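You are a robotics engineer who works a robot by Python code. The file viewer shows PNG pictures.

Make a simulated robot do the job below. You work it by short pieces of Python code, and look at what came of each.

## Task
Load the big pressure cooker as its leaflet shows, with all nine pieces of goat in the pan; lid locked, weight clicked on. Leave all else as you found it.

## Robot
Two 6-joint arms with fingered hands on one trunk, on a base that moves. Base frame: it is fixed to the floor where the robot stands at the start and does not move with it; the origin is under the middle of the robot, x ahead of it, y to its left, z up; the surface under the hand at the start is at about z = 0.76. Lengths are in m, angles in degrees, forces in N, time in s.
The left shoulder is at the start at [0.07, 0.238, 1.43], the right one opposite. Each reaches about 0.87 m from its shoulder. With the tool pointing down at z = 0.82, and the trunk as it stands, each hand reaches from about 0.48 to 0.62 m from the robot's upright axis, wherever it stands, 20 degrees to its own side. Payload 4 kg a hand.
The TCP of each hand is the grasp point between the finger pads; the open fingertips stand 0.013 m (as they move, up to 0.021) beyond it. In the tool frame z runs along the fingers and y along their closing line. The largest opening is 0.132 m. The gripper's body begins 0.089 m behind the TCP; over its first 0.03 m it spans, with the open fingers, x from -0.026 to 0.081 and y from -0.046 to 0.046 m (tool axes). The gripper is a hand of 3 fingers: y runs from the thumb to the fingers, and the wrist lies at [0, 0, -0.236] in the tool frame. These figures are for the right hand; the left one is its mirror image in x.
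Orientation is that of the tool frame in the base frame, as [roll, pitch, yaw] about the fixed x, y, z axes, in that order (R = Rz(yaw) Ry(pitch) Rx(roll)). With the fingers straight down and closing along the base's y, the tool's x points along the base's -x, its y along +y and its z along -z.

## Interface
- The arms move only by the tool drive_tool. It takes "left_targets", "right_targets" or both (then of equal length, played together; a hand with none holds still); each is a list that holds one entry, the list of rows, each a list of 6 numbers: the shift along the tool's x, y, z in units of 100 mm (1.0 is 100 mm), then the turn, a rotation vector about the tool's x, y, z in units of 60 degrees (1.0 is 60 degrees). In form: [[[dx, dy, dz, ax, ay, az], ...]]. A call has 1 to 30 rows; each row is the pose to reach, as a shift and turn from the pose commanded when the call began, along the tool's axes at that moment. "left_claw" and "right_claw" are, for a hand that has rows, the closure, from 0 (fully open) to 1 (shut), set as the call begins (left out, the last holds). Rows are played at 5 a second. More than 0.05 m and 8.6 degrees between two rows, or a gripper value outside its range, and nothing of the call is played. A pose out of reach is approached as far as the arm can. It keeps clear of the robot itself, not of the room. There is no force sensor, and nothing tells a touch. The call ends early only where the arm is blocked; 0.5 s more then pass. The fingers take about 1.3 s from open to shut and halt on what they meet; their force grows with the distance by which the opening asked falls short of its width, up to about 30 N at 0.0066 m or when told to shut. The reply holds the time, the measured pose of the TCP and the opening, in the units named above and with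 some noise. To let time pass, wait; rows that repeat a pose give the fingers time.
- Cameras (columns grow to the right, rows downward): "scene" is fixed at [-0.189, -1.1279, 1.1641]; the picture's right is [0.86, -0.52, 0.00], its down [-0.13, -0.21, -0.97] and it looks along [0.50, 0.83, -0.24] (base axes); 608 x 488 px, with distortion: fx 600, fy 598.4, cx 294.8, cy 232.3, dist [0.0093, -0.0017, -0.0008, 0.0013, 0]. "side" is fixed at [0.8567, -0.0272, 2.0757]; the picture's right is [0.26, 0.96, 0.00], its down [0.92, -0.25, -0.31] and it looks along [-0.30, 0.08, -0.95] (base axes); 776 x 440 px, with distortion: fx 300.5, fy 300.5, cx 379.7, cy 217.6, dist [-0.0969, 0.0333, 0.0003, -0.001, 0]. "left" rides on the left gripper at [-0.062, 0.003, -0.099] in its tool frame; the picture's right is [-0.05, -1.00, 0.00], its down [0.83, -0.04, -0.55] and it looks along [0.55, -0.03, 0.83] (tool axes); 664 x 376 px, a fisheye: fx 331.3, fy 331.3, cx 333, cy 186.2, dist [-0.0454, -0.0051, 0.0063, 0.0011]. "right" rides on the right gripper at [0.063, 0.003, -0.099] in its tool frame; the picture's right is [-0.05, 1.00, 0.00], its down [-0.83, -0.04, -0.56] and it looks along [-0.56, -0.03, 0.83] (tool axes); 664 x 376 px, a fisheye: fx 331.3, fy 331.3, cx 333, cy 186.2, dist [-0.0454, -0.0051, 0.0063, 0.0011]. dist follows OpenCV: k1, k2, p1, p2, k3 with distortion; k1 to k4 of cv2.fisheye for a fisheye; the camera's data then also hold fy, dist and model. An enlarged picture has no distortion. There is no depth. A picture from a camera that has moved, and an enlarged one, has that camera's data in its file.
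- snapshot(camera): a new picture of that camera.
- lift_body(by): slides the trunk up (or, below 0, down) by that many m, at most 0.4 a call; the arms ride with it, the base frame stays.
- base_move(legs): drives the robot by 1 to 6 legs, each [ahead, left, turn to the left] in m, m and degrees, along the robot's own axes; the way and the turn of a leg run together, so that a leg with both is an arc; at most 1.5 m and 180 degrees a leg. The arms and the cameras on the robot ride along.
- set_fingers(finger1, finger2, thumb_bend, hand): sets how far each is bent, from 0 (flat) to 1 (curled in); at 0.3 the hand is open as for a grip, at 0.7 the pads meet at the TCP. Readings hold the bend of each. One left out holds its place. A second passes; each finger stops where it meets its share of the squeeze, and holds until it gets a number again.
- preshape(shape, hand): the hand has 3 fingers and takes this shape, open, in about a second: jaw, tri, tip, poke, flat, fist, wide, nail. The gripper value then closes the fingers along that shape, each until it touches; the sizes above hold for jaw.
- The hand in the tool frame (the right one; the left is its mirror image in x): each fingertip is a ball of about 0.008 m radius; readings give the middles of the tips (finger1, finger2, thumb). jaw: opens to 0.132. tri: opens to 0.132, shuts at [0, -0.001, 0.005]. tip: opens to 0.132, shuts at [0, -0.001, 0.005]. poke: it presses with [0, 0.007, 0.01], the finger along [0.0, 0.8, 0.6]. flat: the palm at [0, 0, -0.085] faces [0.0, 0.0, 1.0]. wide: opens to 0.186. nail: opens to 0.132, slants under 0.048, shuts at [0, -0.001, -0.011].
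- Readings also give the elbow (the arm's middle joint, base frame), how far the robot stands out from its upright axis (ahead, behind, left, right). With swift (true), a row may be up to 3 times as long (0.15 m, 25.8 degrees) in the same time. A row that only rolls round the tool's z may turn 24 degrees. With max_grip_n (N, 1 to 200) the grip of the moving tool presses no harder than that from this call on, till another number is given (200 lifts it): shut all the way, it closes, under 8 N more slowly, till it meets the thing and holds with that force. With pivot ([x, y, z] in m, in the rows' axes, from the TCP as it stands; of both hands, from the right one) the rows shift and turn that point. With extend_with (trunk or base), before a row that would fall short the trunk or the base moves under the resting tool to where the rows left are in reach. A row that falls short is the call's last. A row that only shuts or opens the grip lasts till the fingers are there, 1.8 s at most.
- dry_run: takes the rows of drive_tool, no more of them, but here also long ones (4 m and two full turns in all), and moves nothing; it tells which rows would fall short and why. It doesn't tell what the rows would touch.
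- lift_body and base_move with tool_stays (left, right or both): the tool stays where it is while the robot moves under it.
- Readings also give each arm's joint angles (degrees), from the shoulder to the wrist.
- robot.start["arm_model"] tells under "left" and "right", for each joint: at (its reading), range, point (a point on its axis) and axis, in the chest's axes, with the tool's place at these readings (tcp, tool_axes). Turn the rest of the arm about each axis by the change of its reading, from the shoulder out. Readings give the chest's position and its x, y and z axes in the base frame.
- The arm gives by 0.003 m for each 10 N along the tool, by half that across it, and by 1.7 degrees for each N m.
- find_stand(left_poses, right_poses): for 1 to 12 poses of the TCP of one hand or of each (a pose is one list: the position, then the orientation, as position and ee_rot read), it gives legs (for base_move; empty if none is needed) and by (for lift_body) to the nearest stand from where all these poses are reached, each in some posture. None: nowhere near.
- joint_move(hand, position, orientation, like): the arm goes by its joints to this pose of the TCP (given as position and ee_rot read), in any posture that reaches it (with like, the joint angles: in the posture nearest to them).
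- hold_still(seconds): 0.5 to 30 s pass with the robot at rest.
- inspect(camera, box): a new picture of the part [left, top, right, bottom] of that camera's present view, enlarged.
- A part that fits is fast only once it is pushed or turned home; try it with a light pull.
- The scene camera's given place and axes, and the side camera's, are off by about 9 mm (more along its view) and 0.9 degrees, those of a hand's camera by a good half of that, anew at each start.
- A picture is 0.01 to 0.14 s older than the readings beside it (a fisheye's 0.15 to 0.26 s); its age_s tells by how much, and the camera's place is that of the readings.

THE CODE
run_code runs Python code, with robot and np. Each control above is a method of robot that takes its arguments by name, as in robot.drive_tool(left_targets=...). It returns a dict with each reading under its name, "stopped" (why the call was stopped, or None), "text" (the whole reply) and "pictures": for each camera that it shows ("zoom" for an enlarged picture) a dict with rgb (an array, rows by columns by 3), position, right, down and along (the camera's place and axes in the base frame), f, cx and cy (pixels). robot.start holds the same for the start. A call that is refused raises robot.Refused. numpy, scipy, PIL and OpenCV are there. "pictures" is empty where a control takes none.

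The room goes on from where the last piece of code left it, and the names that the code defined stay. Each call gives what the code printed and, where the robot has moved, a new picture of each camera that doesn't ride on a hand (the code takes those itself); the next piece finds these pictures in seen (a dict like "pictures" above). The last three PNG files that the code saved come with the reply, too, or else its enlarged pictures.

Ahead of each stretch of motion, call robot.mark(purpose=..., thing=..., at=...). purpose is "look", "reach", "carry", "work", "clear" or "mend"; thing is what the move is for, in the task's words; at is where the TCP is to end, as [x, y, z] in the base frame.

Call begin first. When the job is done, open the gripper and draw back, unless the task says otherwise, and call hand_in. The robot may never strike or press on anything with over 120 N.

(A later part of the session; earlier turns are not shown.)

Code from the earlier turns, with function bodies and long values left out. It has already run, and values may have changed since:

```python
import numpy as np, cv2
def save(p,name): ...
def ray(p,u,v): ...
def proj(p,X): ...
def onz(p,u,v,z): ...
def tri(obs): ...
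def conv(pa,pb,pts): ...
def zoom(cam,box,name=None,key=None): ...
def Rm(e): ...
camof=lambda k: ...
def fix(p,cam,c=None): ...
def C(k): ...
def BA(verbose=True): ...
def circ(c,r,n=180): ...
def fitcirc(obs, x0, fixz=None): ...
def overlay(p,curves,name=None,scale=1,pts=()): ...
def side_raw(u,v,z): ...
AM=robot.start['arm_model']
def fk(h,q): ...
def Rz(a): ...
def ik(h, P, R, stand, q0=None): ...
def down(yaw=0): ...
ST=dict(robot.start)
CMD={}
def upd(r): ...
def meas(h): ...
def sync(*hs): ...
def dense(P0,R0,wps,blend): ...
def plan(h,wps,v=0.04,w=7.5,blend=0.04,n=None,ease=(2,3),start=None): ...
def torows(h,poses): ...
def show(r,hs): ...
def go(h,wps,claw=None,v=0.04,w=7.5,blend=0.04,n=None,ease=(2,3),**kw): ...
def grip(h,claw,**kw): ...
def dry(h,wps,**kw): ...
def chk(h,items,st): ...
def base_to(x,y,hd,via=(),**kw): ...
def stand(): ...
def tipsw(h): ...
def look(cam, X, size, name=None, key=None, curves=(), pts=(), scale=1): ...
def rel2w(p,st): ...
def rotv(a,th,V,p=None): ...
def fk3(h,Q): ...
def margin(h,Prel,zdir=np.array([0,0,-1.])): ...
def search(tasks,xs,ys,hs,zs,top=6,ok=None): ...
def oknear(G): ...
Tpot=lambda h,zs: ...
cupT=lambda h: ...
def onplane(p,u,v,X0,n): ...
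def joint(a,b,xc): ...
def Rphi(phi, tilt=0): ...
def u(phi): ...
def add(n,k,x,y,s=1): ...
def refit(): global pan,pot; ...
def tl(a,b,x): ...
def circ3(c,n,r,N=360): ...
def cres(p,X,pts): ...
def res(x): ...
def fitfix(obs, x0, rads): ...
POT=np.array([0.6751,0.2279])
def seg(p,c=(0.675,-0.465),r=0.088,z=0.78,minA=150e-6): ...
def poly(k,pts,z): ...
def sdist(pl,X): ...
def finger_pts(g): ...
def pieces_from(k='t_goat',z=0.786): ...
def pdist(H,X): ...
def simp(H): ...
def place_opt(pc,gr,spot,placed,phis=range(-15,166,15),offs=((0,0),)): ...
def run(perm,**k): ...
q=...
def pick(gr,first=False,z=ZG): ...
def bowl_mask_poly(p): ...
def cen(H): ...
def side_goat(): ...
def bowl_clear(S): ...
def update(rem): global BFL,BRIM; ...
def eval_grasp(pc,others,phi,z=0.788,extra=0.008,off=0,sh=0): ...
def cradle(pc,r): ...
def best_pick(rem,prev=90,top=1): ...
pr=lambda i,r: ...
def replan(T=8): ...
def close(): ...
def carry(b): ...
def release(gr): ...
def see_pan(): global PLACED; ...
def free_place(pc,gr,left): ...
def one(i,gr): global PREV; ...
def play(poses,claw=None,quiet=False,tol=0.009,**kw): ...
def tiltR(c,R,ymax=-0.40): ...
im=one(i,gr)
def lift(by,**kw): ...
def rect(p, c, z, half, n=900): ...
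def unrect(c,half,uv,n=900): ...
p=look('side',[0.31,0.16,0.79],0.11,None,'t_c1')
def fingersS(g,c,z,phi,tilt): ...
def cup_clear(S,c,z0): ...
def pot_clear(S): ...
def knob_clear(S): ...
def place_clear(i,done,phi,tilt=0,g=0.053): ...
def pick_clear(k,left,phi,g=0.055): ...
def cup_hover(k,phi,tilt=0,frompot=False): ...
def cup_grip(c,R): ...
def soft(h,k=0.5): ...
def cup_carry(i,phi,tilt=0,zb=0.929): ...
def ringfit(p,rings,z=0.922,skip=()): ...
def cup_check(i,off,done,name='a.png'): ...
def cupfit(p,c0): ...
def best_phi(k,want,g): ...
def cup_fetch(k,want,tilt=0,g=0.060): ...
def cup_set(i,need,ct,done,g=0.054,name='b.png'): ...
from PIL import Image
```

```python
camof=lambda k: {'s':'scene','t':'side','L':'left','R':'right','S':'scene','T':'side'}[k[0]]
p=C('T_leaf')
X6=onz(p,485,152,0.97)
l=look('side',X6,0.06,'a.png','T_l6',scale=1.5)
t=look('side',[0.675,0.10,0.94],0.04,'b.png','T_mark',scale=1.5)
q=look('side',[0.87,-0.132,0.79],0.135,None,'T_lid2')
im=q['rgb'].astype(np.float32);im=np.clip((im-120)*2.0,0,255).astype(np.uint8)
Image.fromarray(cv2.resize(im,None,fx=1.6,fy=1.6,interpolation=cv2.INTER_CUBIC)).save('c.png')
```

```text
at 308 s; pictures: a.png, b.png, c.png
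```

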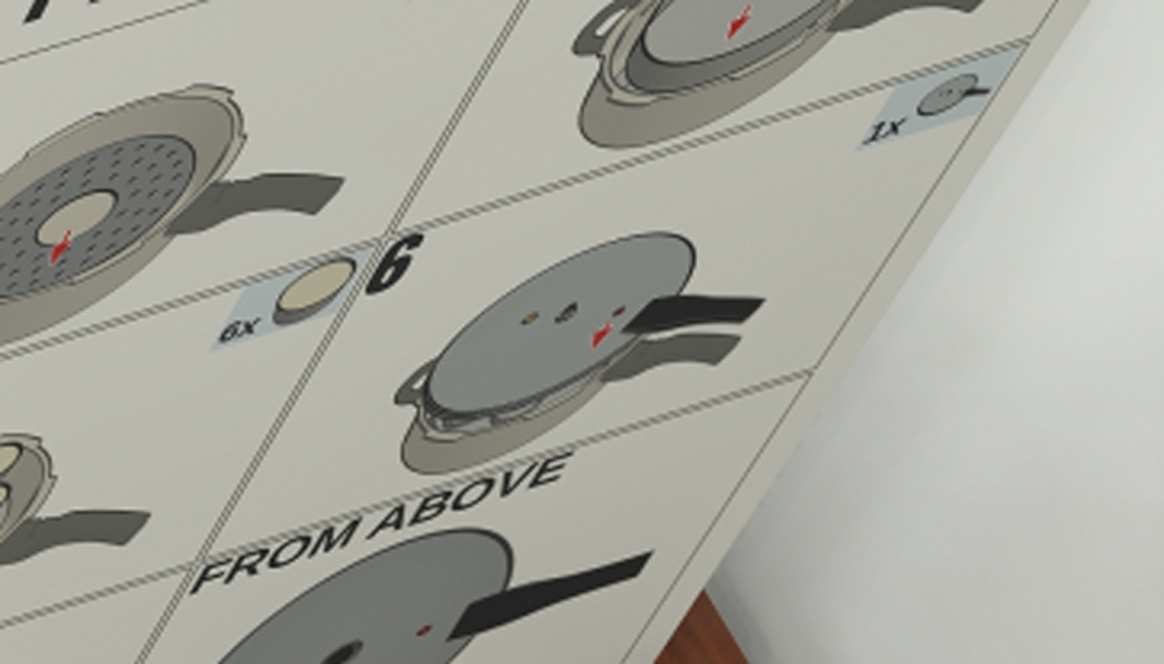

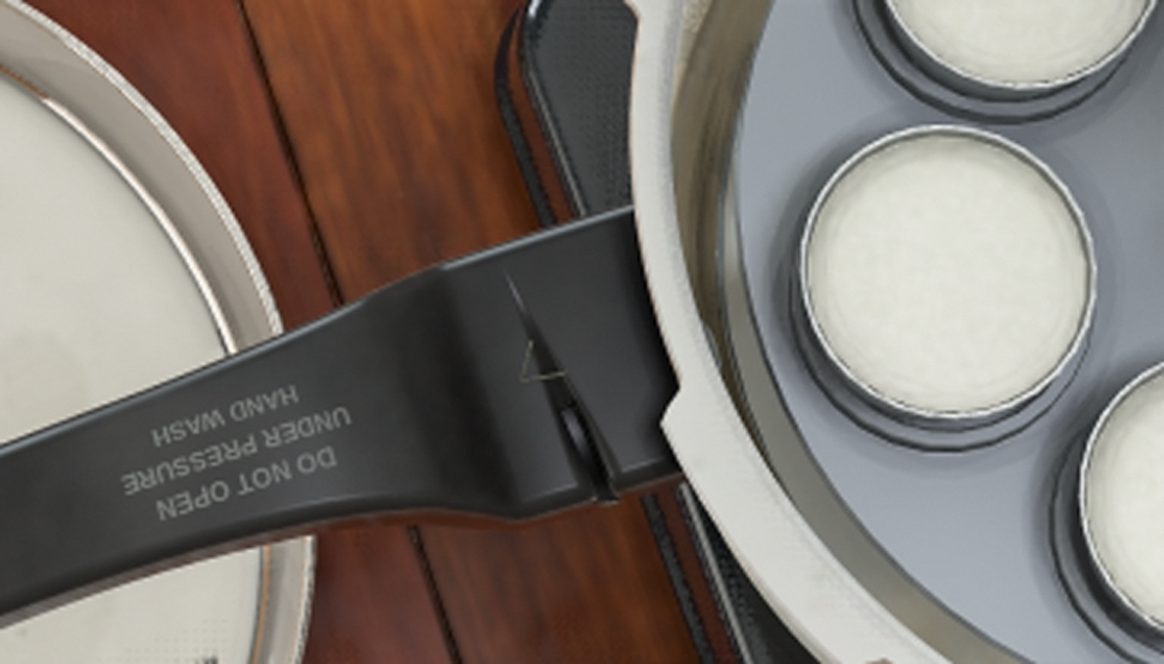

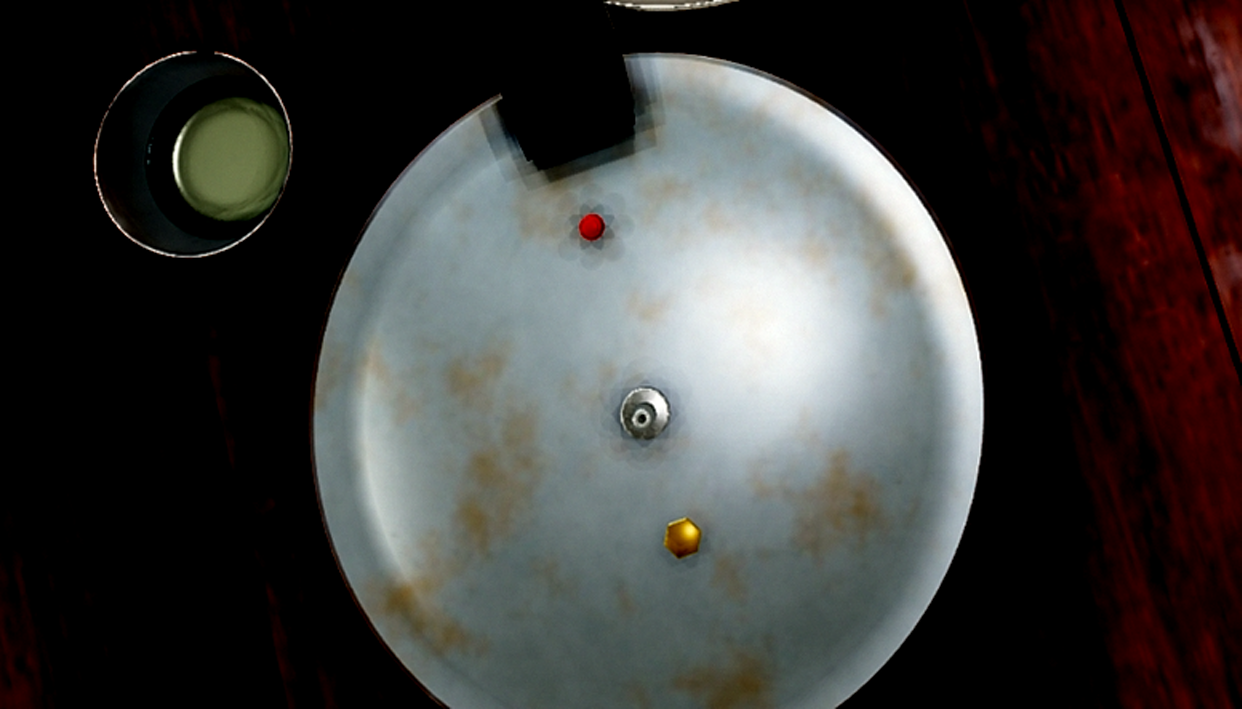

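```python
S=C('S_h');T=C('T_h')
for n,a,b in [('tail -y',(161,283),(328,68)),('tail +y',(113,267),(378,52)),('root -y',(481,211),(400,383)),('root +y',(410,190),(480,355))]:
    X,e=tri([(S,*a),(T,*b)]);print(n,X.round(4),np.round(e,4))
# outline from above
im=T['rgb'].astype(int).max(2)
top=rect(T,[0.72,-0.138],0.806,0.1,1000)
Image.fromarray(top).save('a.png')
g=top.astype(int).max(2);sat=top.astype(int).max(2)-top.astype(int).min(2)
for x in np.arange(0.64,0.805,0.01):
    v=int(round(499.5-(x-0.72)/0.0002));m=(g[v]<85)&(sat[v]<14)
    uu=np.where(m[330:680])[0]+330
    if len(uu): print(round(x,3),'y',round(-0.138-(uu.max()-499.5)*0.0002,4),round(-0.138-(uu.min()-499.5)*0.0002,4))
Sx=look('scene',[0.72,-0.15,0.80],0.07,'b.png','S_h2',scale=2)
```

```text
tail -y [ 0.6391 -0.1515  0.8021] [0.0003 0.0003]
tail +y [ 0.6381 -0.1259  0.802 ] [0.0003 0.0003]
root -y [ 0.7936 -0.1515  0.8056] [0.0002 0.0002]
root +y [ 0.7923 -0.1128  0.8054] [0.0015 0.0015]
0.64 y -0.1523 -0.1253
0.65 y -0.1521 -0.1249
0.66 y -0.1655 -0.1245
0.67 y -0.1633 -0.1241
0.68 y -0.1599 -0.1233
0.69 y -0.1555 -0.1223
0.7 y -0.1519 -0.1211
0.71 y -0.1543 -0.1153
0.72 y -0.1535 -0.1135
0.73 y -0.1547 -0.1113
0.74 y -0.1557 -0.1127
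0.75 y -0.1563 -0.1043
0.76 y -0.1565 -0.1101
0.77 y -0.1561 -0.1097
0.78 y -0.1547 -0.1099
0.79 y -0.1527 -0.1107
at 308 s; pictures: a.png, b.png
```

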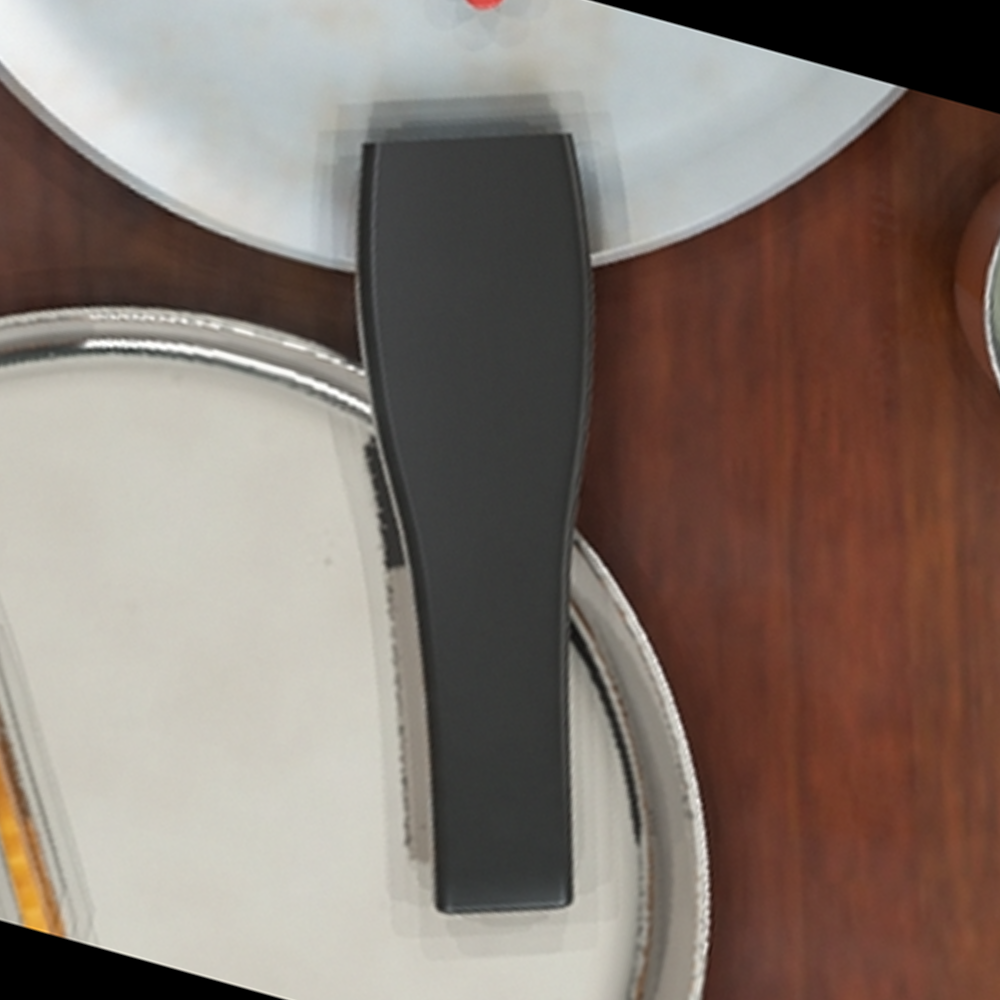

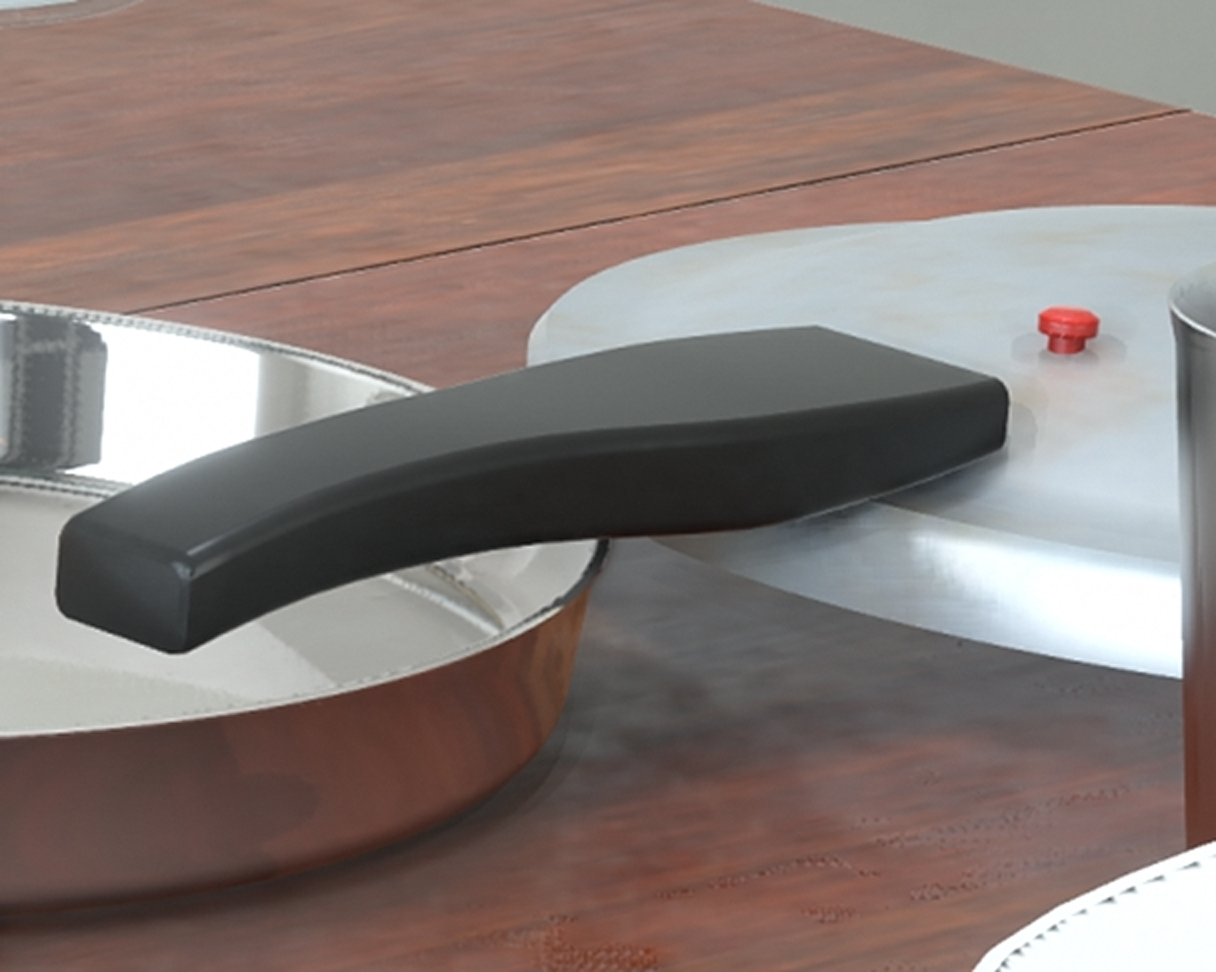

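```python
S=C('S_h2')
ys=lambda x: np.interp(x,[0.638,0.68,0.70,0.72,0.74,0.76,0.78,0.793],[-0.1525,-0.152,-0.152,-0.1535,-0.1557,-0.1565,-0.1547,-0.1525])
def onside(u,v):
    y=-0.154
    for k in range(4):
        X=onplane(S,u/2,v/2,np.array([0,y,0]),np.array([0,1.,0]));y=ys(X[0])
    return X
print('top');[print(onside(*q).round(4)) for q in [(190,570),(300,510),(400,470),(500,447),(600,432),(700,425),(800,415),(900,402),(1003,385)]]
print('bot');[print(onside(*q).round(4)) for q in [(188,652),(300,600),(400,569),(500,548),(600,539),(700,533),(770,524),(900,490),(1003,448)]]
S2=C('S_ph');T2=C('T_ph')
for n,a,b in [('tail -x',(414,246),(238,246)),('tail +x',(471,240),(254,300))]:
    X,e=tri([(S2,*a),(T2,*b)]);print(n,X.round(4),np.round(e,4))
for q in [(414,246),(414,303),(370,207),(370,268),(330,185),(330,238),(290,178),(290,229),(260,184),(222,222),(222,264),(158,208),(158,256)]:
    xx=0.6625 if q[0]>300 else 0.655
    print(q,onplane(S2,*q,np.array([xx,0,0]),np.array([1.,0,0])).round(4))
```

```text
top
[ 0.6392 -0.1525  0.8016]
[ 0.6589 -0.1523  0.8071]
[ 0.6771 -0.152   0.8101]
[ 0.6956 -0.152   0.8106]
[ 0.7134 -0.153   0.8103]
[ 0.7309 -0.1547  0.8091]
[ 0.7489 -0.1561  0.8082]
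[ 0.7688 -0.1557  0.8071]
[ 0.7923 -0.1526  0.8055]
bot
[ 0.6392 -0.1525  0.7898]
[ 0.6594 -0.1522  0.794 ]
[ 0.6778 -0.152   0.7955]
[ 0.6963 -0.152   0.7956]
[ 0.7142 -0.1531  0.7944]
[ 0.7318 -0.1548  0.793 ]
[ 0.7442 -0.1559  0.7926]
[ 0.7698 -0.1556  0.7937]
[ 0.7931 -0.1525  0.7958]
tail -x [ 0.6669 -0.0247  0.9415] [0.0003 0.0003]
tail +x [ 0.6938 -0.0235  0.9409] [0.0002 0.0002]
(414, 246) [ 0.6625 -0.0309  0.9427]
(414, 303) [ 0.6625 -0.0315  0.9225]
(370, 207) [ 0.6625 -0.005   0.9531]
(370, 268) [ 0.6625 -0.0056  0.9313]
(330, 185) [0.6625 0.0191 0.958 ]
(330, 238) [0.6625 0.0186 0.9388]
(290, 178) [0.655  0.0332 0.9593]
(290, 229) [0.655  0.0329 0.9408]
(260, 184) [0.655  0.0519 0.9548]
(222, 222) [0.655  0.076  0.9376]
(222, 264) [0.655  0.0758 0.9218]
(158, 208) [0.655  0.1186 0.9373]
(158, 256) [0.655  0.1184 0.9188]
at 308 s; pictures: none, as the robot has not moved
```

```python
P,R=meas('right');print(P,R.round(3))
box=lambda x0,x1,y0,y1,z:[[x0,y0,z],[x1,y0,z],[x1,y1,z],[x0,y1,z],[x0,y0,z]]
def seg(pts,n=12):
    pts=np.array(pts,float);return np.concatenate([np.linspace(a,b,n) for a,b in zip(pts[:-1],pts[1:])])
cv=[P+seg(box(-.026,.026,-.046,.046,z))@R.T for z in (-0.089,-0.119)]
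a=look('scene',P-0.12*R[:,2],0.14,'a.png','S_hand',curves=cv,scale=2)
print(stand(),ST['right_joints'] if 'right_joints' in ST else [k for k in ST])
```

```text
[ 0.5404 -0.4324  1.02  ] [[-0.997 -0.073  0.003]
 [-0.073  0.997  0.002]
 [-0.003  0.002 -1.   ]]
(0.1595, -0.1396, -0.6875851065494314, 1.4834) ['stopped', 'text', 'time_s', 'left_position', 'left_ee_rot', 'left_finger_gap', 'left_shape', 'left_bend', 'left_fingertips', 'left_joint angles', 'left_elbow', 'right_position', 'right_ee_rot', 'right_finger_gap', 'right_shape', 'right_bend', 'right_fingertips', 'right_joint angles', 'right_elbow', 'trunk travel left (down, up)', 'robot x, y, heading', 'stands out', 'chest position', 'chest axes', 'pictures', 'arm_model', "left joints allow a turn about the tool's z of", 'taken', "right joints allow a turn about the tool's z of", 'right hand out of reach, approached as far as the arm can']
at 308 s; pictures: a.png
```

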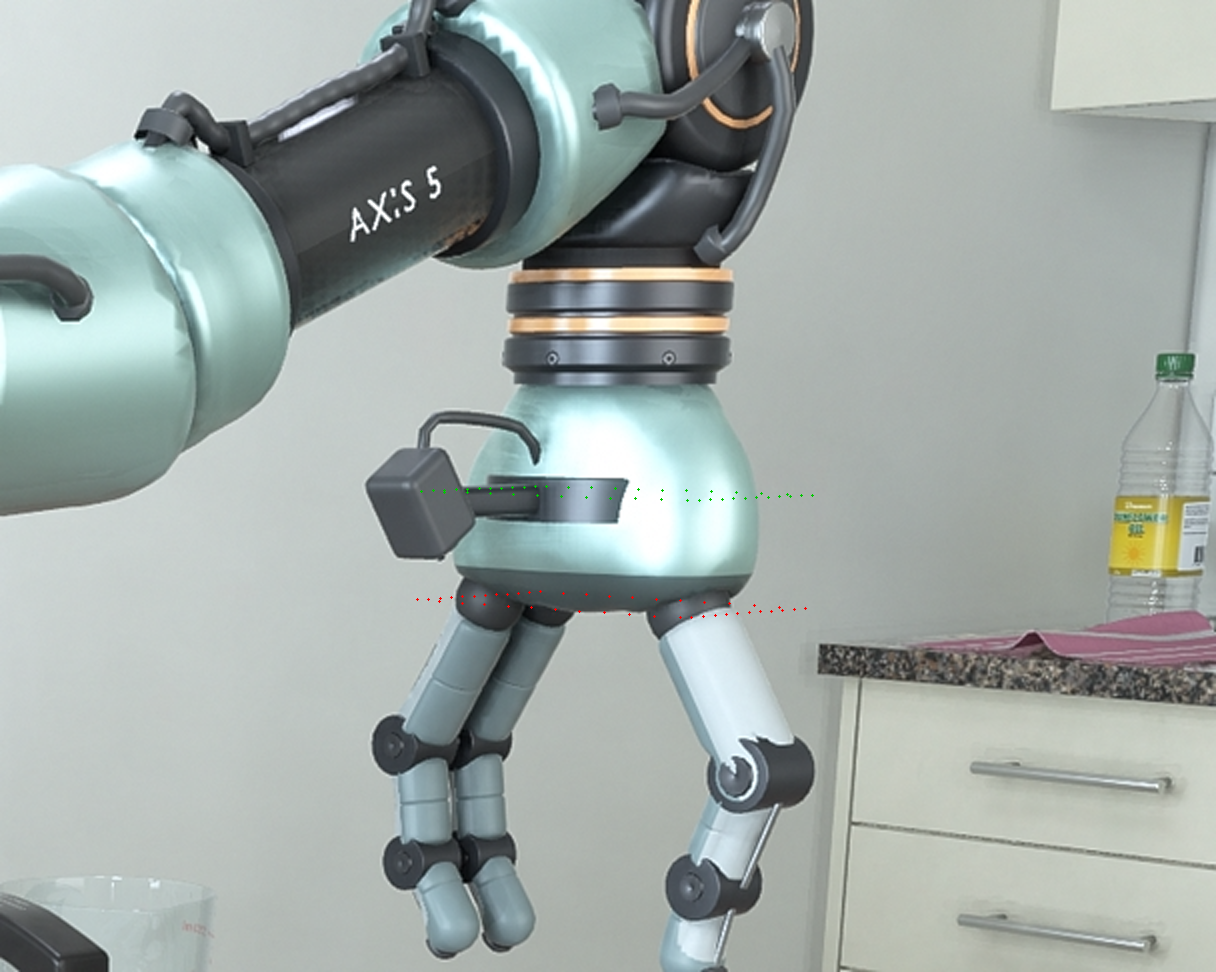

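```python
def zd(az,pitch): return np.array([np.cos(np.radians(az))*np.cos(np.radians(pitch)),np.sin(np.radians(az))*np.cos(np.radians(pitch)),-np.sin(np.radians(pitch))])
def Rlow(h,az,pitch,roll=0):
    # tool z along azimuth az, pitched down; camera up
    z=zd(az,pitch);up=np.array([0,0,1.])-z[2]*z;up/=np.linalg.norm(up)
    x=up if h=='right' else -up
    return np.stack([x,np.cross(z,x),z],1)@Rz(roll)
def marg2(h,P,z,G):
    c=np.cos(np.radians(G[:,2]));s=np.sin(np.radians(G[:,2]));dx=P[0]-G[:,0];dy=P[1]-G[:,1]
    return margin(h,np.stack([c*dx+s*dy,-s*dx+c*dy,P[2]-G[:,3]],1),np.stack([c*z[0]+s*z[1],-s*z[0]+c*z[1],np.full(len(G),z[2])],1))
def search2(tasks,xs,ys,hs,zs,top=6,ok=oknear):
    G=np.array(np.meshgrid(xs,ys,hs,zs,indexing='ij')).reshape(4,-1).T
    if ok is not None: G=G[ok(G)]
    M=np.full(len(G),99.)
    for t in tasks:
        i=np.where(M>-3)[0]
        if len(i)==0: break
        alts=t if isinstance(t,list) else [t]
        M[i]=np.minimum(M[i],np.max([marg2(h,P,z,G[i]) for h,P,z in alts],0))
    for i in np.argsort(-M)[:top]: print(G[i].round(3),round(M[i],1))
    return G,M
print(ST['trunk travel left (down, up)'],ST['stands out'])
q=look('side',[0.891,-0.132,0.78],0.15,None,'T_lid3')
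POT3=np.array([POT[0],POT[1],0.])
ALPHA=22
def lidpose(c,haz,z,r=0.138): return np.array([c[0],c[1],0])+r*np.array([np.cos(np.radians(haz)),np.sin(np.radians(haz)),0])+[0,0,z]
tA=[('right',lidpose((0.891,-0.130),182.3,0.8015),zd(2.3,ALPHA)),('right',lidpose((0.891,-0.130),182.3,0.83,0.21),zd(2.3,ALPHA)),('right',lidpose((0.891,-0.130),182.3,0.95),zd(2.3,ALPHA))]
tB=[('right',lidpose(POT,-58.8,1.02),zd(121.2,ALPHA)),('right',lidpose(POT,-58.8,0.98),zd(121.2,ALPHA)),('right',lidpose(POT,-90,0.98),zd(90,ALPHA))]
tL=[[('left',np.array([0.655,0.065,0.93]),zd(a,p)) for a in (-30,-15,0) for p in (0,15)]]
xs=np.arange(0.0,0.24,0.02);ys=np.arange(-0.3,0.3,0.02);hs=np.arange(-10,70,5);zs=np.arange(1.2,1.5,0.04)
print('A+B');search2(tB+tA,xs,ys,hs,zs)
print('B');search2(tB,xs,ys,hs,zs)
print('B+L');search2(tB+tL,xs,ys,hs,zs)
print('A+B+L');G,M=search2(tB+tL+tA,xs,ys,hs,zs)
```

```text
[-0.93, 0.01] [0.604, 0.27, 0.496, 0.375]
A+B
[ 0.12 -0.1  50.    1.32] 18.6
[ 0.12 -0.04 45.    1.32] 18.3
[ 0.12 -0.06 45.    1.32] 17.6
[ 0.12 -0.12 50.    1.32] 17.6
[ 0.12 -0.08 45.    1.32] 16.7
[ 0.1  -0.18 55.    1.28] 16.1
B
[ 0.12 -0.16 50.    1.2 ] 22.4
[ 0.12 -0.18 50.    1.2 ] 22.0
[ 0.12 -0.16 50.    1.24] 21.5
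[ 0.12 -0.12 50.    1.28] 21.1
[ 0.12 -0.14 50.    1.24] 21.1
[ 0.12 -0.08 45.    1.28] 20.3
B+L
[ 0.16 -0.2  30.    1.24] 0.5
[ 0.16 -0.2  30.    1.2 ] -0.5
[ 0.16 -0.16 25.    1.24] -0.6
[ 0.16 -0.2  30.    1.28] -0.7
[ 0.16 -0.16 25.    1.2 ] -1.5
[ 0.14 -0.2  30.    1.2 ] -1.6
A+B+L
[ 0.12 -0.08 45.    1.2 ] -3.0
[ 0.14  0.14 20.    1.24] -3.0
[0.18 0.1  0.   1.2 ] -3.0
[ 0.06  0.2  60.    1.32] -3.0
[ 0.04  0.1  40.    1.2 ] -3.1
[ 0.12  0.16 25.    1.24] -3.1
at 308 s; pictures: 597_zoom.png
```

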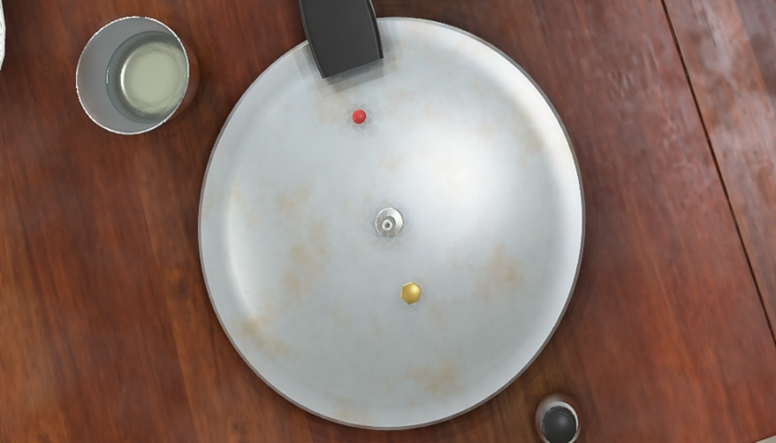

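```python
def wallp(a,z=0.895,r=0.113): return POT3+r*np.array([np.cos(np.radians(a)),np.sin(np.radians(a)),0])+[0,0,z]
tW=[[('left',wallp(180+a,r=0.108),zd(a,p)) for a in (-15,0,15) for p in (15,30)]]
print('A+B+W');G,M=search2(tB+tW+tA,xs,ys,hs,zs,top=10)
WT=np.array([1.034,-0.059,0.78])
for p in (90,80,70,60,50):
    print('weight pitch',p);search2([[('right',WT,zd(a,p)) for a in (0,15)]],xs,np.arange(-0.3,0.3,0.04),np.arange(0,90,10),np.arange(0.96,1.4,0.04),top=2)
q=C('T_lid3');im=q['rgb'].astype(float)
pts=[(199,232),(216,143),(256,81),(430,22),(500,52),(560,122),(584,212),(566,302),(500,388),(392,429),(290,403),(222,325)]
print(fitcirc([(q,pts)],[0.891,-0.131,0.775,0.126],fixz=0.772))
print(onz(q,388,222,0.803),onz(q,387,225,0.8253),onz(q,359,117,0.8076),onz(q,411,293,0.803))
```

```text
A+B+W
[ 0.14 -0.04 25.    1.28] 7.9
[ 0.14 -0.04 25.    1.24] 7.7
[ 0.16  0.   20.    1.32] 7.4
[ 0.12 -0.08 30.    1.24] 6.6
[ 0.14 -0.02 20.    1.24] 6.6
[ 0.14 -0.04 25.    1.2 ] 6.5
[ 0.16  0.   20.    1.28] 6.5
[ 0.16 -0.02 25.    1.36] 6.4
[ 0.12 -0.08 30.    1.28] 6.4
[ 0.16 -0.04 25.    1.32] 6.3
weight pitch 90
[ 0.   -0.26  0.    0.96] -50.0
[ 0.   -0.26  0.    1.  ] -50.0
weight pitch 80
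[ 0.   -0.26  0.    0.96] -50.0
[ 0.   -0.26  0.    1.  ] -50.0
weight pitch 70
[ 0.1  -0.06 60.    1.  ] 10.3
[ 0.1  -0.06 60.    1.04] 9.9
weight pitch 60
[ 0.1 -0.1 60.   1. ] 18.8
[ 0.12 -0.1  50.    1.  ] 18.8
weight pitch 50
[ 0.12 -0.1  50.    0.96] 25.5
[ 0.12 -0.1  50.    1.  ] 25.3
(array([ 0.8885, -0.1325,  0.772 ,  0.1264]), 0.7256995182252853)
[ 0.8902 -0.1324  0.803 ] [ 0.8911 -0.1316  0.8253] [ 0.8231 -0.1347  0.8076] [ 0.935  -0.1286  0.803 ]
at 308 s; pictures: none, as the robot has not moved
```

```python
LIDC=np.array([0.8905,-0.1305]);HAZ=182.3
def lidR(haz,al=ALPHA): return Rlow('right',haz-180,al)
def pathik(h,poses,st,q0,every=1,show=True):
    q=np.array(q0,float);out=[]
    for i,(P,R) in enumerate(poses):
        q,e,m=ik(h,P,R,st,q);out.append((q.copy(),e,m))
        if show and (i%every==0 or i==len(poses)-1): print('  ',i,P.round(3),q.round(0),'e %.0f'%e,'m %.0f'%m,(Rz(st[2])@fk(h,q)[2][3]+[st[0],st[1],st[3]]).round(2))
    return out
print(ST['left_joint angles'],ST['right_joint angles'],AM['left']['range'])
for st in [(0.15,-0.03,26,1.30),(0.14,-0.04,30,1.32)]:
    print(st)
    ps=[(lidpose(LIDC,HAZ,0.87,0.2),lidR(HAZ)),(lidpose(LIDC,HAZ,0.8015),lidR(HAZ)),(lidpose(LIDC,HAZ,0.92),lidR(HAZ))]
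    for s in np.linspace(0,1,7):
        c=LIDC*(1-s)+np.array(POT[:2])*s;a=HAZ*(1-s)+301.2*s
        ps.append((lidpose(c,a,1.03),lidR(a)))
    ps+=[(lidpose(POT,301.2,0.98),lidR(301.2)),(lidpose(POT,285,0.98),lidR(285)),(lidpose(POT,270,0.98),lidR(270))]
    pathik('right',ps,st,[0,10,0,90,0,-30,-90])
    for az,pt in [(0,15),(0,30),(15,15),(15,30)]:
        print('left',az,pt)
        pathik('left',[(wallp(180+az,0.895,r),Rlow('left',az,pt,180)) for r in (0.17,0.094)],st,[0,10,0,90,0,-30,-90])
```

```text
[22.6, 20.1, 0.0, 63.5, 12.0, -88.9, 102.9] [-3.6, 14.2, 0.0, 115.2, 15.4, -110.6, -88.4] [[-66.0, 170.0], [-23.0, 147.0], [0.0, 0.0], [2.0, 144.0], [-164.0, 164.0], [-115.0, 115.0], [-172.0, 172.0]]
(0.15, -0.03, 26, 1.3)
   0 [ 0.691 -0.139  0.87 ] [ -33.    3.    0.  108.  -87.  -22. -172.] e 51 m 0 [ 0.19 -0.29  1.02]
   1 [ 0.753 -0.136  0.802] [ -18.    6.    0.   90.  -84.  -22. -172.] e 28 m 0 [ 0.26 -0.27  0.99]
   2 [ 0.753 -0.136  0.92 ] [ -26.   11.    0.  106.  -80.  -23. -172.] e 82 m 0 [ 0.24 -0.32  1.01]
   3 [ 0.753 -0.136  1.03 ] [ -35.   79.    0.  141.  -14.  -66. -172.] e 57 m 0 [ 0.44 -0.5   1.23]
   4 [ 0.727 -0.123  1.03 ] [ -40.   82.    0.  140.  -23.  -52. -172.] e 13 m 0 [ 0.45 -0.5   1.25]
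   5 [ 0.716 -0.103  1.03 ] [ -43.   90.    0.  133.  -37.  -34. -159.] e 13 m 11 [ 0.47 -0.49  1.28]
   6 [ 0.717 -0.073  1.03 ] [ -37.   90.    0.  123.  -94.   -9. -106.] e 5 m 21 [ 0.48 -0.49  1.28]
   7 [ 0.727 -0.028  1.03 ] [ -55.  130.    0.  108. -111.  -44.  -74.] e 0 m 11 [ 0.59 -0.36  1.4 ]
   8 [0.738 0.033 1.03 ] [ -63.  147.    0.   91. -119.  -63.  -62.] e 22 m 0 [ 0.62 -0.26  1.4 ]
   9 [0.747 0.11  1.03 ] [ -60.  147.    0.   90. -129.  -68.  -62.] e 126 m 0 [ 0.61 -0.26  1.41]
   10 [0.747 0.11  0.98 ] [ -66.  147.    0.   88. -127.  -67.  -67.] e 139 m 0 [ 0.62 -0.26  1.38]
   11 [0.711 0.095 0.98 ] [ -65.  147.    0.   99. -114.  -59.  -73.] e 87 m 0 [ 0.62 -0.26  1.39]
   12 [0.675 0.09  0.98 ] [-64. 147.   0. 111. -94. -54. -88.] e 62 m 0 [ 0.62 -0.26  1.39]
left 0 15
   0 [0.505 0.228 0.895] [ -34.  -17.    0.  117.   61.  -34. -172.] e 0 m 0 [0.02 0.06 1.03]
   1 [0.581 0.228 0.895] [ -22.  -22.    0.  108.   50.  -33. -166.] e 0 m 1 [0.08 0.07 1.01]
left 0 30
   0 [0.505 0.228 0.895] [ -31.  -23.    0.  125.   28.  -49. -147.] e 6 m 0 [0.05 0.04 1.03]
   1 [0.581 0.228 0.895] [ -17.  -23.    0.  113.   22.  -49. -142.] e 16 m 0 [0.11 0.07 1.01]
left 15 15
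   0 [0.511 0.184 0.895] [ -36.  -23.    0.  115.   59.  -28. -172.] e 65 m 0 [0.03 0.04 1.04]
   1 [0.584 0.204 0.895] [ -23.  -23.    0.  103.   58.  -22. -172.] e 57 m 0 [0.08 0.06 1.02]
left 15 30
   0 [0.511 0.184 0.895] [ -34.  -23.    0.  120.   33.  -37. -147.] e 77 m 0 [0.03 0.04 1.04]
   1 [0.584 0.204 0.895] [ -19.  -23.    0.  110.   21.  -38. -135.] e 74 m 0 [0.1  0.07 1.01]
(0.14, -0.04, 30, 1.32)
   0 [ 0.691 -0.139  0.87 ] [ -33.    6.    0.  106.  -83.  -27. -172.] e 40 m 0 [ 0.21 -0.31  1.04]
   1 [ 0.753 -0.136  0.802] [ -18.    8.    0.   88.  -80.  -25. -172.] e 17 m 0 [ 0.28 -0.29  1.01]
   2 [ 0.753 -0.136  0.92 ] [ -27.   15.    0.  105.  -74.  -28. -172.] e 70 m 0 [ 0.26 -0.34  1.03]
   3 [ 0.753 -0.136  1.03 ] [ -37.   74.    0.  139.  -17.  -66. -172.] e 50 m 0 [ 0.45 -0.49  1.23]
   4 [ 0.727 -0.123  1.03 ] [ -42.   76.    0.  137.  -27.  -52. -172.] e 8 m 0 [ 0.45 -0.5   1.24]
   5 [ 0.716 -0.103  1.03 ] [ -48.   90.    0.  131.  -45.  -39. -152.] e 17 m 13 [ 0.49 -0.48  1.3 ]
   6 [ 0.717 -0.073  1.03 ] [ -42.   90.    0.  120.  -93.  -15. -108.] e 13 m 24 [ 0.5  -0.48  1.3 ]
   7 [ 0.727 -0.028  1.03 ] [ -56.  124.    0.  106. -112.  -43.  -75.] e 0 m 10 [ 0.59 -0.36  1.4 ]
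   8 [0.738 0.033 1.03 ] [ -66.  146.    0.   88. -117.  -62.  -62.] e 9 m 0 [ 0.63 -0.24  1.4 ]
   9 [0.747 0.11  1.03 ] [ -65.  147.    0.   84. -127.  -70.  -61.] e 103 m 0 [ 0.63 -0.24  1.41]
   10 [0.747 0.11  0.98 ] [ -66.  147.    0.   87. -127.  -65.  -65.] e 120 m 0 [ 0.63 -0.24  1.4 ]
   11 [0.711 0.095 0.98 ] [ -66.  147.    0.   96. -112.  -58.  -72.] e 70 m 0 [ 0.63 -0.24  1.4 ]
   12 [0.675 0.09  0.98 ] [-66. 147.   0. 109. -91. -54. -88.] e 46 m 0 [ 0.63 -0.24  1.4 ]
left 0 15
   0 [0.505 0.228 0.895] [ -28.  -18.    0.  111.   59.  -36. -172.] e 7 m 0 [0.03 0.06 1.04]
   1 [0.581 0.228 0.895] [ -17.  -22.    0.   99.   54.  -34. -172.] e 0 m 0 [0.09 0.07 1.03]
left 0 30
   0 [0.505 0.228 0.895] [ -26.  -23.    0.  117.   29.  -49. -151.] e 6 m 0 [0.05 0.04 1.04]
   1 [0.581 0.228 0.895] [ -13.  -23.    0.  105.   25.  -47. -146.] e 18 m 0 [0.11 0.07 1.03]
left 15 15
   0 [0.511 0.184 0.895] [ -31.  -23.    0.  109.   58.  -29. -172.] e 65 m 0 [0.03 0.03 1.05]
   1 [0.584 0.204 0.895] [ -17.  -23.    0.   97.   57.  -24. -172.] e 58 m 0 [0.09 0.06 1.03]
left 15 30
   0 [0.511 0.184 0.895] [ -30.  -23.    0.  113.   36.  -36. -152.] e 76 m 0 [0.04 0.03 1.05]
   1 [0.584 0.204 0.895] [ -15.  -23.    0.  102.   25.  -36. -141.] e 74 m 0 [0.1  0.07 1.03]
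at 308 s; pictures: none, as the robot has not moved
```

```python
def score(h,q,e):
    if e>1: return -99
    return min(q[0]+66,q[1]+9,80-q[1],(q[3]-20)/2,144-q[3],164-abs(q[4]),115-abs(q[5]),abs(q[5])-12,172-abs(q[6]))
def rposes():
    ps=[(lidpose(LIDC,HAZ,0.85,0.19),lidR(HAZ)),(lidpose(LIDC,HAZ,0.8015),lidR(HAZ)),(lidpose(LIDC,HAZ,0.92),lidR(HAZ))]
    for s,z in ((0.25,1.0),(0.6,1.02),(1,1.02)):
        c=LIDC*(1-s)+np.array(POT[:2])*s;a=HAZ*(1-s)+301.2*s
        ps.append((lidpose(c,a,z),lidR(a)))
    return ps+[(lidpose(POT,301.2,0.98),lidR(301.2)),(lidpose(POT,270,0.98),lidR(270))]
tW=[[('left',wallp(180+a,r=0.094),zd(a,p)) for a in (-35,-20,-5) for p in (15,30)]]
G,M=search2(tB+tW+tA,np.arange(0.08,0.22,0.02),np.arange(-0.16,0.16,0.02),np.arange(10,50,5),np.arange(1.14,1.36,0.04),top=3)
res=[]
for i in np.argsort(-M)[:60]:
    st=G[i];o=pathik('right',rposes(),st,[-20,10,0,100,-30,-30,120],show=False)
    sr=min(score('right',q,e) for q,e,m in o);best=(-99,)
    for a in (-35,-20,-5):
        for p in (15,30):
            o=pathik('left',[(wallp(180+a,0.895,r),Rlow('left',a,p,180)) for r in (0.16,0.094)],st,[-20,10,0,100,0,-30,-90],show=False)
            best=max(best,(min(score('left',q,e) for q,e,m in o),a,p))
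    res.append((min(sr,best[0]),sr,best,st))
res.sort(key=lambda r:-r[0])
for r in res[:12]: print(round(r[0],1),round(r[1],1),np.round(r[2],1),r[3].round(2))
```

```text
[ 0.14 -0.04 30.    1.3 ] 11.6
[ 0.12 -0.06 30.    1.26] 10.8
[ 0.14 -0.04 30.    1.26] 10.3
7.8 7.8 [ 15.5 -35.   30. ] [ 0.14 -0.04 25.    1.3 ]
7.5 7.5 [ 18.6 -35.   30. ] [ 0.16 -0.   20.    1.3 ]
-99 -99 [  8.6 -35.   30. ] [ 0.14 -0.04 30.    1.3 ]
-99 -99 [  9.8 -35.   30. ] [ 0.12 -0.06 30.    1.26]
-99 -99 [  8.6 -35.   30. ] [ 0.14 -0.04 30.    1.26]
-99 -99 [ 10.7 -35.   30. ] [ 0.16 -0.   25.    1.34]
-99 -99 [ 11.1 -35.   30. ] [ 0.16 -0.02 25.    1.34]
-99 -99 [  7.2 -35.   30. ] [ 0.14 -0.08 35.    1.26]
-99 -99 [  6.9 -35.   30. ] [ 0.12 -0.04 30.    1.26]
-99 -99 [ 14.4 -35.   30. ] [ 0.16 -0.02 25.    1.3 ]
-99 -99 [  7.4 -35.   30. ] [ 0.14 -0.08 35.    1.3 ]
-99 -99 [ 12.5 -35.   30. ] [ 0.14 -0.02 25.    1.3 ]
at 308 s; pictures: none, as the robot has not moved
```

```python
from scipy.spatial.transform import Rotation as Ro
def ikv(h,P,R,G):
    m=AM[h];n=len(G);Rc=Ro.from_euler('z',G[:,2:3],degrees=True).as_matrix()
    Pl=np.einsum('nji,nj->ni',Rc,P-np.stack([G[:,0],G[:,1],G[:,3]],1));Rl=np.einsum('nji,jk->nik',Rc,R)
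    W=Pl-0.236*Rl[:,:,2];Q=np.tile([0,10,90.],(n,1))
    for it in range(25):
        w,F=fk3(h,Q);J=np.stack([(fk3(h,Q+np.eye(3)[k]*.1)[0]-w)/.1 for k in range(3)],2)
        d=np.linalg.solve(J.transpose(0,2,1)@J+np.eye(3)*1e-8,(J.transpose(0,2,1)@(W-w)[:,:,None]))[:,:,0]
        Q=Q+np.clip(d,-15,15);Q[:,2]=np.clip(Q[:,2],15,160)
    e=np.linalg.norm(fk3(h,Q)[0]-W,axis=1)
    ax=[np.array(a)/(np.linalg.norm(a)+1e-12) for a in m['axis']]
    Rr=Ro.from_rotvec(np.radians(Q[:,0:1]-m['at'][0])*ax[0])*Ro.from_rotvec(np.radians(Q[:,1:2]-m['at'][1])*ax[1])*Ro.from_rotvec(np.radians(Q[:,2:3]-m['at'][3])*ax[3])
    R5=Ro.from_rotvec(np.radians(m['at'][5])*ax[5]).as_matrix()
    Mx=Rr.inv().as_matrix()@Rl@np.array(m['tool_axes'])@R5
    e1=ax[4];e2=ax[5]-e1*(ax[5]@e1);e2/=np.linalg.norm(e2);B=np.stack([e1,e2,np.cross(e1,e2)],1)
    sg=np.sign((R5.T@ax[6])@e1)
    E=Ro.from_matrix(B.T@Mx@B).as_euler('XYX',degrees=True)
    wr=lambda a:(a+180)%360-180
    q4=wr(E[:,0]+180+m['at'][4]);q5=-E[:,1];q6=wr(sg*(E[:,2]+180)+m['at'][6])
    q=np.stack([Q[:,0],Q[:,1],0*q4,Q[:,2],q4,q5,q6],1)
    s=np.min([q[:,0]+66,q[:,1]+9,80-q[:,1],(q[:,3]-20)/2,144-q[:,3],164-abs(q4),115+q5,-q5-12,172-abs(q6)],0)
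    return q,np.where(e<1e-3,s,-99)
g=np.array([stand()])
for h in ('left','right'): print(ikv(h,*meas(h),g)[0].round(0),ST[h+'_joint angles'])
def search3(tasks,xs,ys,hs,zs,top=6,ok=oknear):
    G=np.array(np.meshgrid(xs,ys,hs,zs,indexing='ij')).reshape(4,-1).T
    if ok is not None: G=G[ok(G)]
    M=np.full(len(G),99.)
    for t in tasks:
        i=np.where(M>-3)[0]
        if len(i)==0: print('none');return G,M
        alts=t if isinstance(t,list) else [t]
        M[i]=np.minimum(M[i],np.max([ikv(h,P,R,G[i])[1] for h,P,R in alts],0))
    M[M<=-3]=-99
    for i in np.argsort(-M)[:top]: print(G[i].round(3),round(M[i],1))
    return G,M
tR=[('right',P,R) for P,R in rposes()][::-1]
tW=[[('left',wallp(180+a,r=0.094),Rlow('left',a,p,180)) for a in (-35,-20) for p in (15,30)]]
G,M=search3(tR+tW,np.arange(0.08,0.22,0.01),np.arange(-0.16,0.16,0.02),np.arange(10,50,2.5),np.arange(1.14,1.38,0.03),top=10)
st=G[M.argmax()]
for h,P,R in tR[::-1]+tW[0]: q,s=ikv(h,P,R,st[None]);print(h,P.round(3),q.round(0),s.round(0))
```

```text
[[ 23.  20.   0.  62.  12. -88. 103.]] [22.6, 20.1, 0.0, 63.5, 12.0, -88.9, 102.9]
[[  -3.   14.    0.  115.   15. -111.  -89.]] [-3.6, 14.2, 0.0, 115.2, 15.4, -110.6, -88.4]
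[ 0.14 -0.04 25.    1.29] 9.3
[ 0.15 -0.04 25.    1.29] 8.9
[ 0.13 -0.04 25.    1.26] 8.9
[ 0.15 -0.02 22.5   1.29] 8.7
[ 0.16 -0.02 22.5   1.29] 8.6
[ 0.14 -0.06 27.5   1.29] 8.3
[ 0.12 -0.08 30.    1.26] 8.1
[ 0.13 -0.08 30.    1.29] 8.1
[ 0.11 -0.12 35.    1.26] 7.8
[ 0.16 -0.04 25.    1.29] 7.8
right [ 0.701 -0.138  0.85 ] [[-26.   1.  -0. 112. -48. -29. 144.]] [10.]
right [ 0.753 -0.136  0.802] [[-16.   4.  -0.  96. -55. -25. 156.]] [13.]
right [ 0.753 -0.136  0.92 ] [[-18.   7.  -0. 119. -31. -42. 131.]] [16.]
right [ 0.72  -0.114  1.   ] [[-29.  53.  -0. 133.  -2. -34. 141.]] [11.]
right [ 0.722 -0.048  1.02 ] [[ -7.  52.   0. 112.  98. -42.  40.]] [28.]
right [0.747 0.11  1.02 ] [[  48.   10.    0.   47.   76. -105.    1.]] [10.]
right [0.747 0.11  0.98 ] [[  49.   10.    0.   39.   73. -102.   -7.]] [9.]
right [0.675 0.09  0.98 ] [[  8.  14.   0. 102.  73. -74.  30.]] [23.]
left [0.598 0.282 0.895] [[   4.    9.    0.   87.   81.  -62. -170.]] [2.]
left [0.598 0.282 0.895] [[   7.    7.    0.   95.   59.  -71. -153.]] [16.]
left [0.587 0.26  0.895] [[  -8.    1.    0.  101.   68.  -48. -161.]] [10.]
left [0.587 0.26  0.895] [[  -4.   -2.    0.  108.   42.  -62. -142.]] [7.]
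at 308 s; pictures: none, as the robot has not moved
```

```python
STL=np.array([0.145,-0.04,25,1.29])
def toframe(P,R,stA,stB):
    # pose that at stand A has the same place relative to the chest as (P,R) has at stand B
    Q=Rz(stA[2]-stB[2]);return Q@(P-[stB[0],stB[1],stB[3]])+[stA[0],stA[1],stA[3]],Q@R
def fkw(h,q,st):
    p,r,_=fk(h,q);return Rz(st[2])@p+[st[0],st[1],st[3]],Rz(st[2])@r
def jpath(h,A,B,st,n=60):
    qa=ik(h,*A,st,ikv(h,*A,np.array([st]))[0][0])[0];qb=ik(h,*B,st,ikv(h,*B,np.array([st]))[0][0])[0]
    out=[]
    for s in np.linspace(0,1,n+1)[1:]:
        P,R=fkw(h,qa+(qb-qa)*s,st);out.append((A[0]+(B[0]-A[0])*s,R))
    out[-1]=B
    return out,qa,qb
def resample(start,poses,N,ease=(2,3)):
    P=np.array([start[0]]+[p for p,_ in poses]);Rr=Ro.from_matrix([start[1]]+[r for _,r in poses])
    ds=np.maximum(np.linalg.norm(np.diff(P,axis=0),axis=1)/0.035,np.degrees((Rr[1:]*Rr[:-1].inv()).magnitude())/8)+1e-9
    s=np.concatenate([[0],np.cumsum(ds)]);k=np.arange(N)
    pr=np.cumsum(np.minimum(1,np.minimum((k+1)/(ease[0]+.5),(N-k)/(ease[1]+.5))));pr*=s[-1]/pr[-1]
    from scipy.spatial.transform import Slerp
    return list(zip(np.stack([np.interp(pr,s,P[:,j]) for j in range(3)],1),Slerp(s,Rr)(np.clip(pr,0,s[-1])).as_matrix())),s[-1]
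st=np.array(stand())
LW=(wallp(160,0.925,0.19),Rlow('left',-20,20,180));RP=(lidpose(LIDC,HAZ,0.86,0.19),lidR(HAZ))
print(ikv('left',*LW,STL[None]),ikv('right',*RP,STL[None]))
LW0=toframe(*LW,st,STL);RP0=toframe(*RP,st,STL);print(LW0[0],RP0[0])
up=(CMD['left'][0]+[0,0,0.085],CMD['left'][1])
pl,qa,qb=jpath('left',up,LW0,st);print(qa.round(),qb.round())
pr_,qa,qb=jpath('right',CMD['right'],RP0,st);print(qa.round(),qb.round())
PL,tl=resample(up,pl,33,(0,2));PR,tr=resample(CMD['right'],pr_,37,(1,2));print(tl,tr)
for h,v in (('left',PL),('right',PR)):
    for P,R in v[::4]:
        q,s=ikv(h,P,R,st[None]);cam=P+R@[0.075*(1 if h=='right' else -1),0,-0.099];print(h,P.round(3),q.round(0),s.round(0),cam.round(2))
```

```text
(array([[ -20.902 ,   21.577 ,    0.    ,  118.4631,   72.223 ,  -42.9552, -146.5224]]), array([25.4776])) (array([[-27.3985,   0.4482,  -0.    , 114.7783, -46.5083, -29.5747, 141.8971]]), array([9.4482]))
[0.6206 0.008  1.1184] [ 0.6177 -0.4689  1.0534]
[  23.   23.    0.   77.   15. -103.  105.] [ -21.   22.    0.  118.   72.  -43. -147.]
[  -3.   13.    0.  115.   14. -111.  -89.] [-27.   0.  -0. 115. -47. -30. 142.]
32.07028368326543 28.05629685923053
left [0.676 0.277 1.027] [[  21.   24.    0.   80.   18. -102.   99.]] [13.] [0.75 0.29 1.13]
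left [0.669 0.246 1.037] [[ 15.  27.   0.  90.  27. -99.  73.]] [16.] [0.73 0.22 1.14]
left [0.663 0.214 1.048] [[  9.  30.   0.  98.  37. -94.  47.]] [21.] [0.69 0.17 1.16]
left [0.656 0.182 1.059] [[  3.  33.   0. 105.  45. -85.  20.]] [30.] [0.64 0.13 1.17]
left [0.649 0.149 1.07 ] [[ -3.  36.   0. 110.  53. -75.  -8.]] [34.] [0.58 0.12 1.17]
left [0.642 0.114 1.082] [[ -9.  37.   0. 113.  59. -64. -40.]] [31.] [0.54 0.11 1.15]
left [0.635 0.078 1.095] [[-14.  35.   0. 116.  64. -55. -74.]] [28.] [0.52 0.11 1.12]
left [0.627 0.04  1.108] [[ -18.   29.    0.  118.   69.  -47. -113.]] [26.] [0.52 0.11 1.09]
left [0.621 0.008 1.118] [[ -21.   22.    0.  118.   72.  -43. -147.]] [25.] [0.54 0.09 1.08]
right [ 0.541 -0.431  1.021] [[  -4.   13.    0.  115.   13. -110.  -85.]] [5.] [ 0.46 -0.43  1.12]
right [ 0.549 -0.434  1.024] [[  -7.   10.    0.  119.    6. -105.  -63.]] [10.] [ 0.47 -0.4   1.11]
right [ 0.556 -0.438  1.028] [[-10.   7.  -0. 122.  -2. -99. -42.]] [16.] [ 0.49 -0.37  1.1 ]
right [ 0.564 -0.442  1.031] [[-13.   3.  -0. 123. -11. -91. -20.]] [12.] [ 0.51 -0.35  1.1 ]
right [ 0.573 -0.446  1.035] [[-16.  -2.  -0. 124. -19. -82.   2.]] [7.] [ 0.54 -0.35  1.1 ]
right [ 0.581 -0.451  1.038] [[-19.  -5.  -0. 124. -26. -70.  26.]] [4.] [ 0.57 -0.35  1.11]
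right [ 0.59  -0.455  1.042] [[-22.  -7.  -0. 122. -31. -59.  53.]] [2.] [ 0.58 -0.36  1.13]
right [ 0.6   -0.46   1.046] [[-25.  -6.  -0. 120. -37. -47.  82.]] [3.] [ 0.58 -0.39  1.14]
right [ 0.61  -0.465  1.05 ] [[-27.  -3.  -0. 117. -42. -37. 114.]] [6.] [ 0.57 -0.42  1.16]
right [ 0.618 -0.469  1.053] [[-27.   0.  -0. 115. -47. -30. 142.]] [9.] [ 0.56 -0.44  1.16]
at 308 s; pictures: none, as the robot has not moved
```

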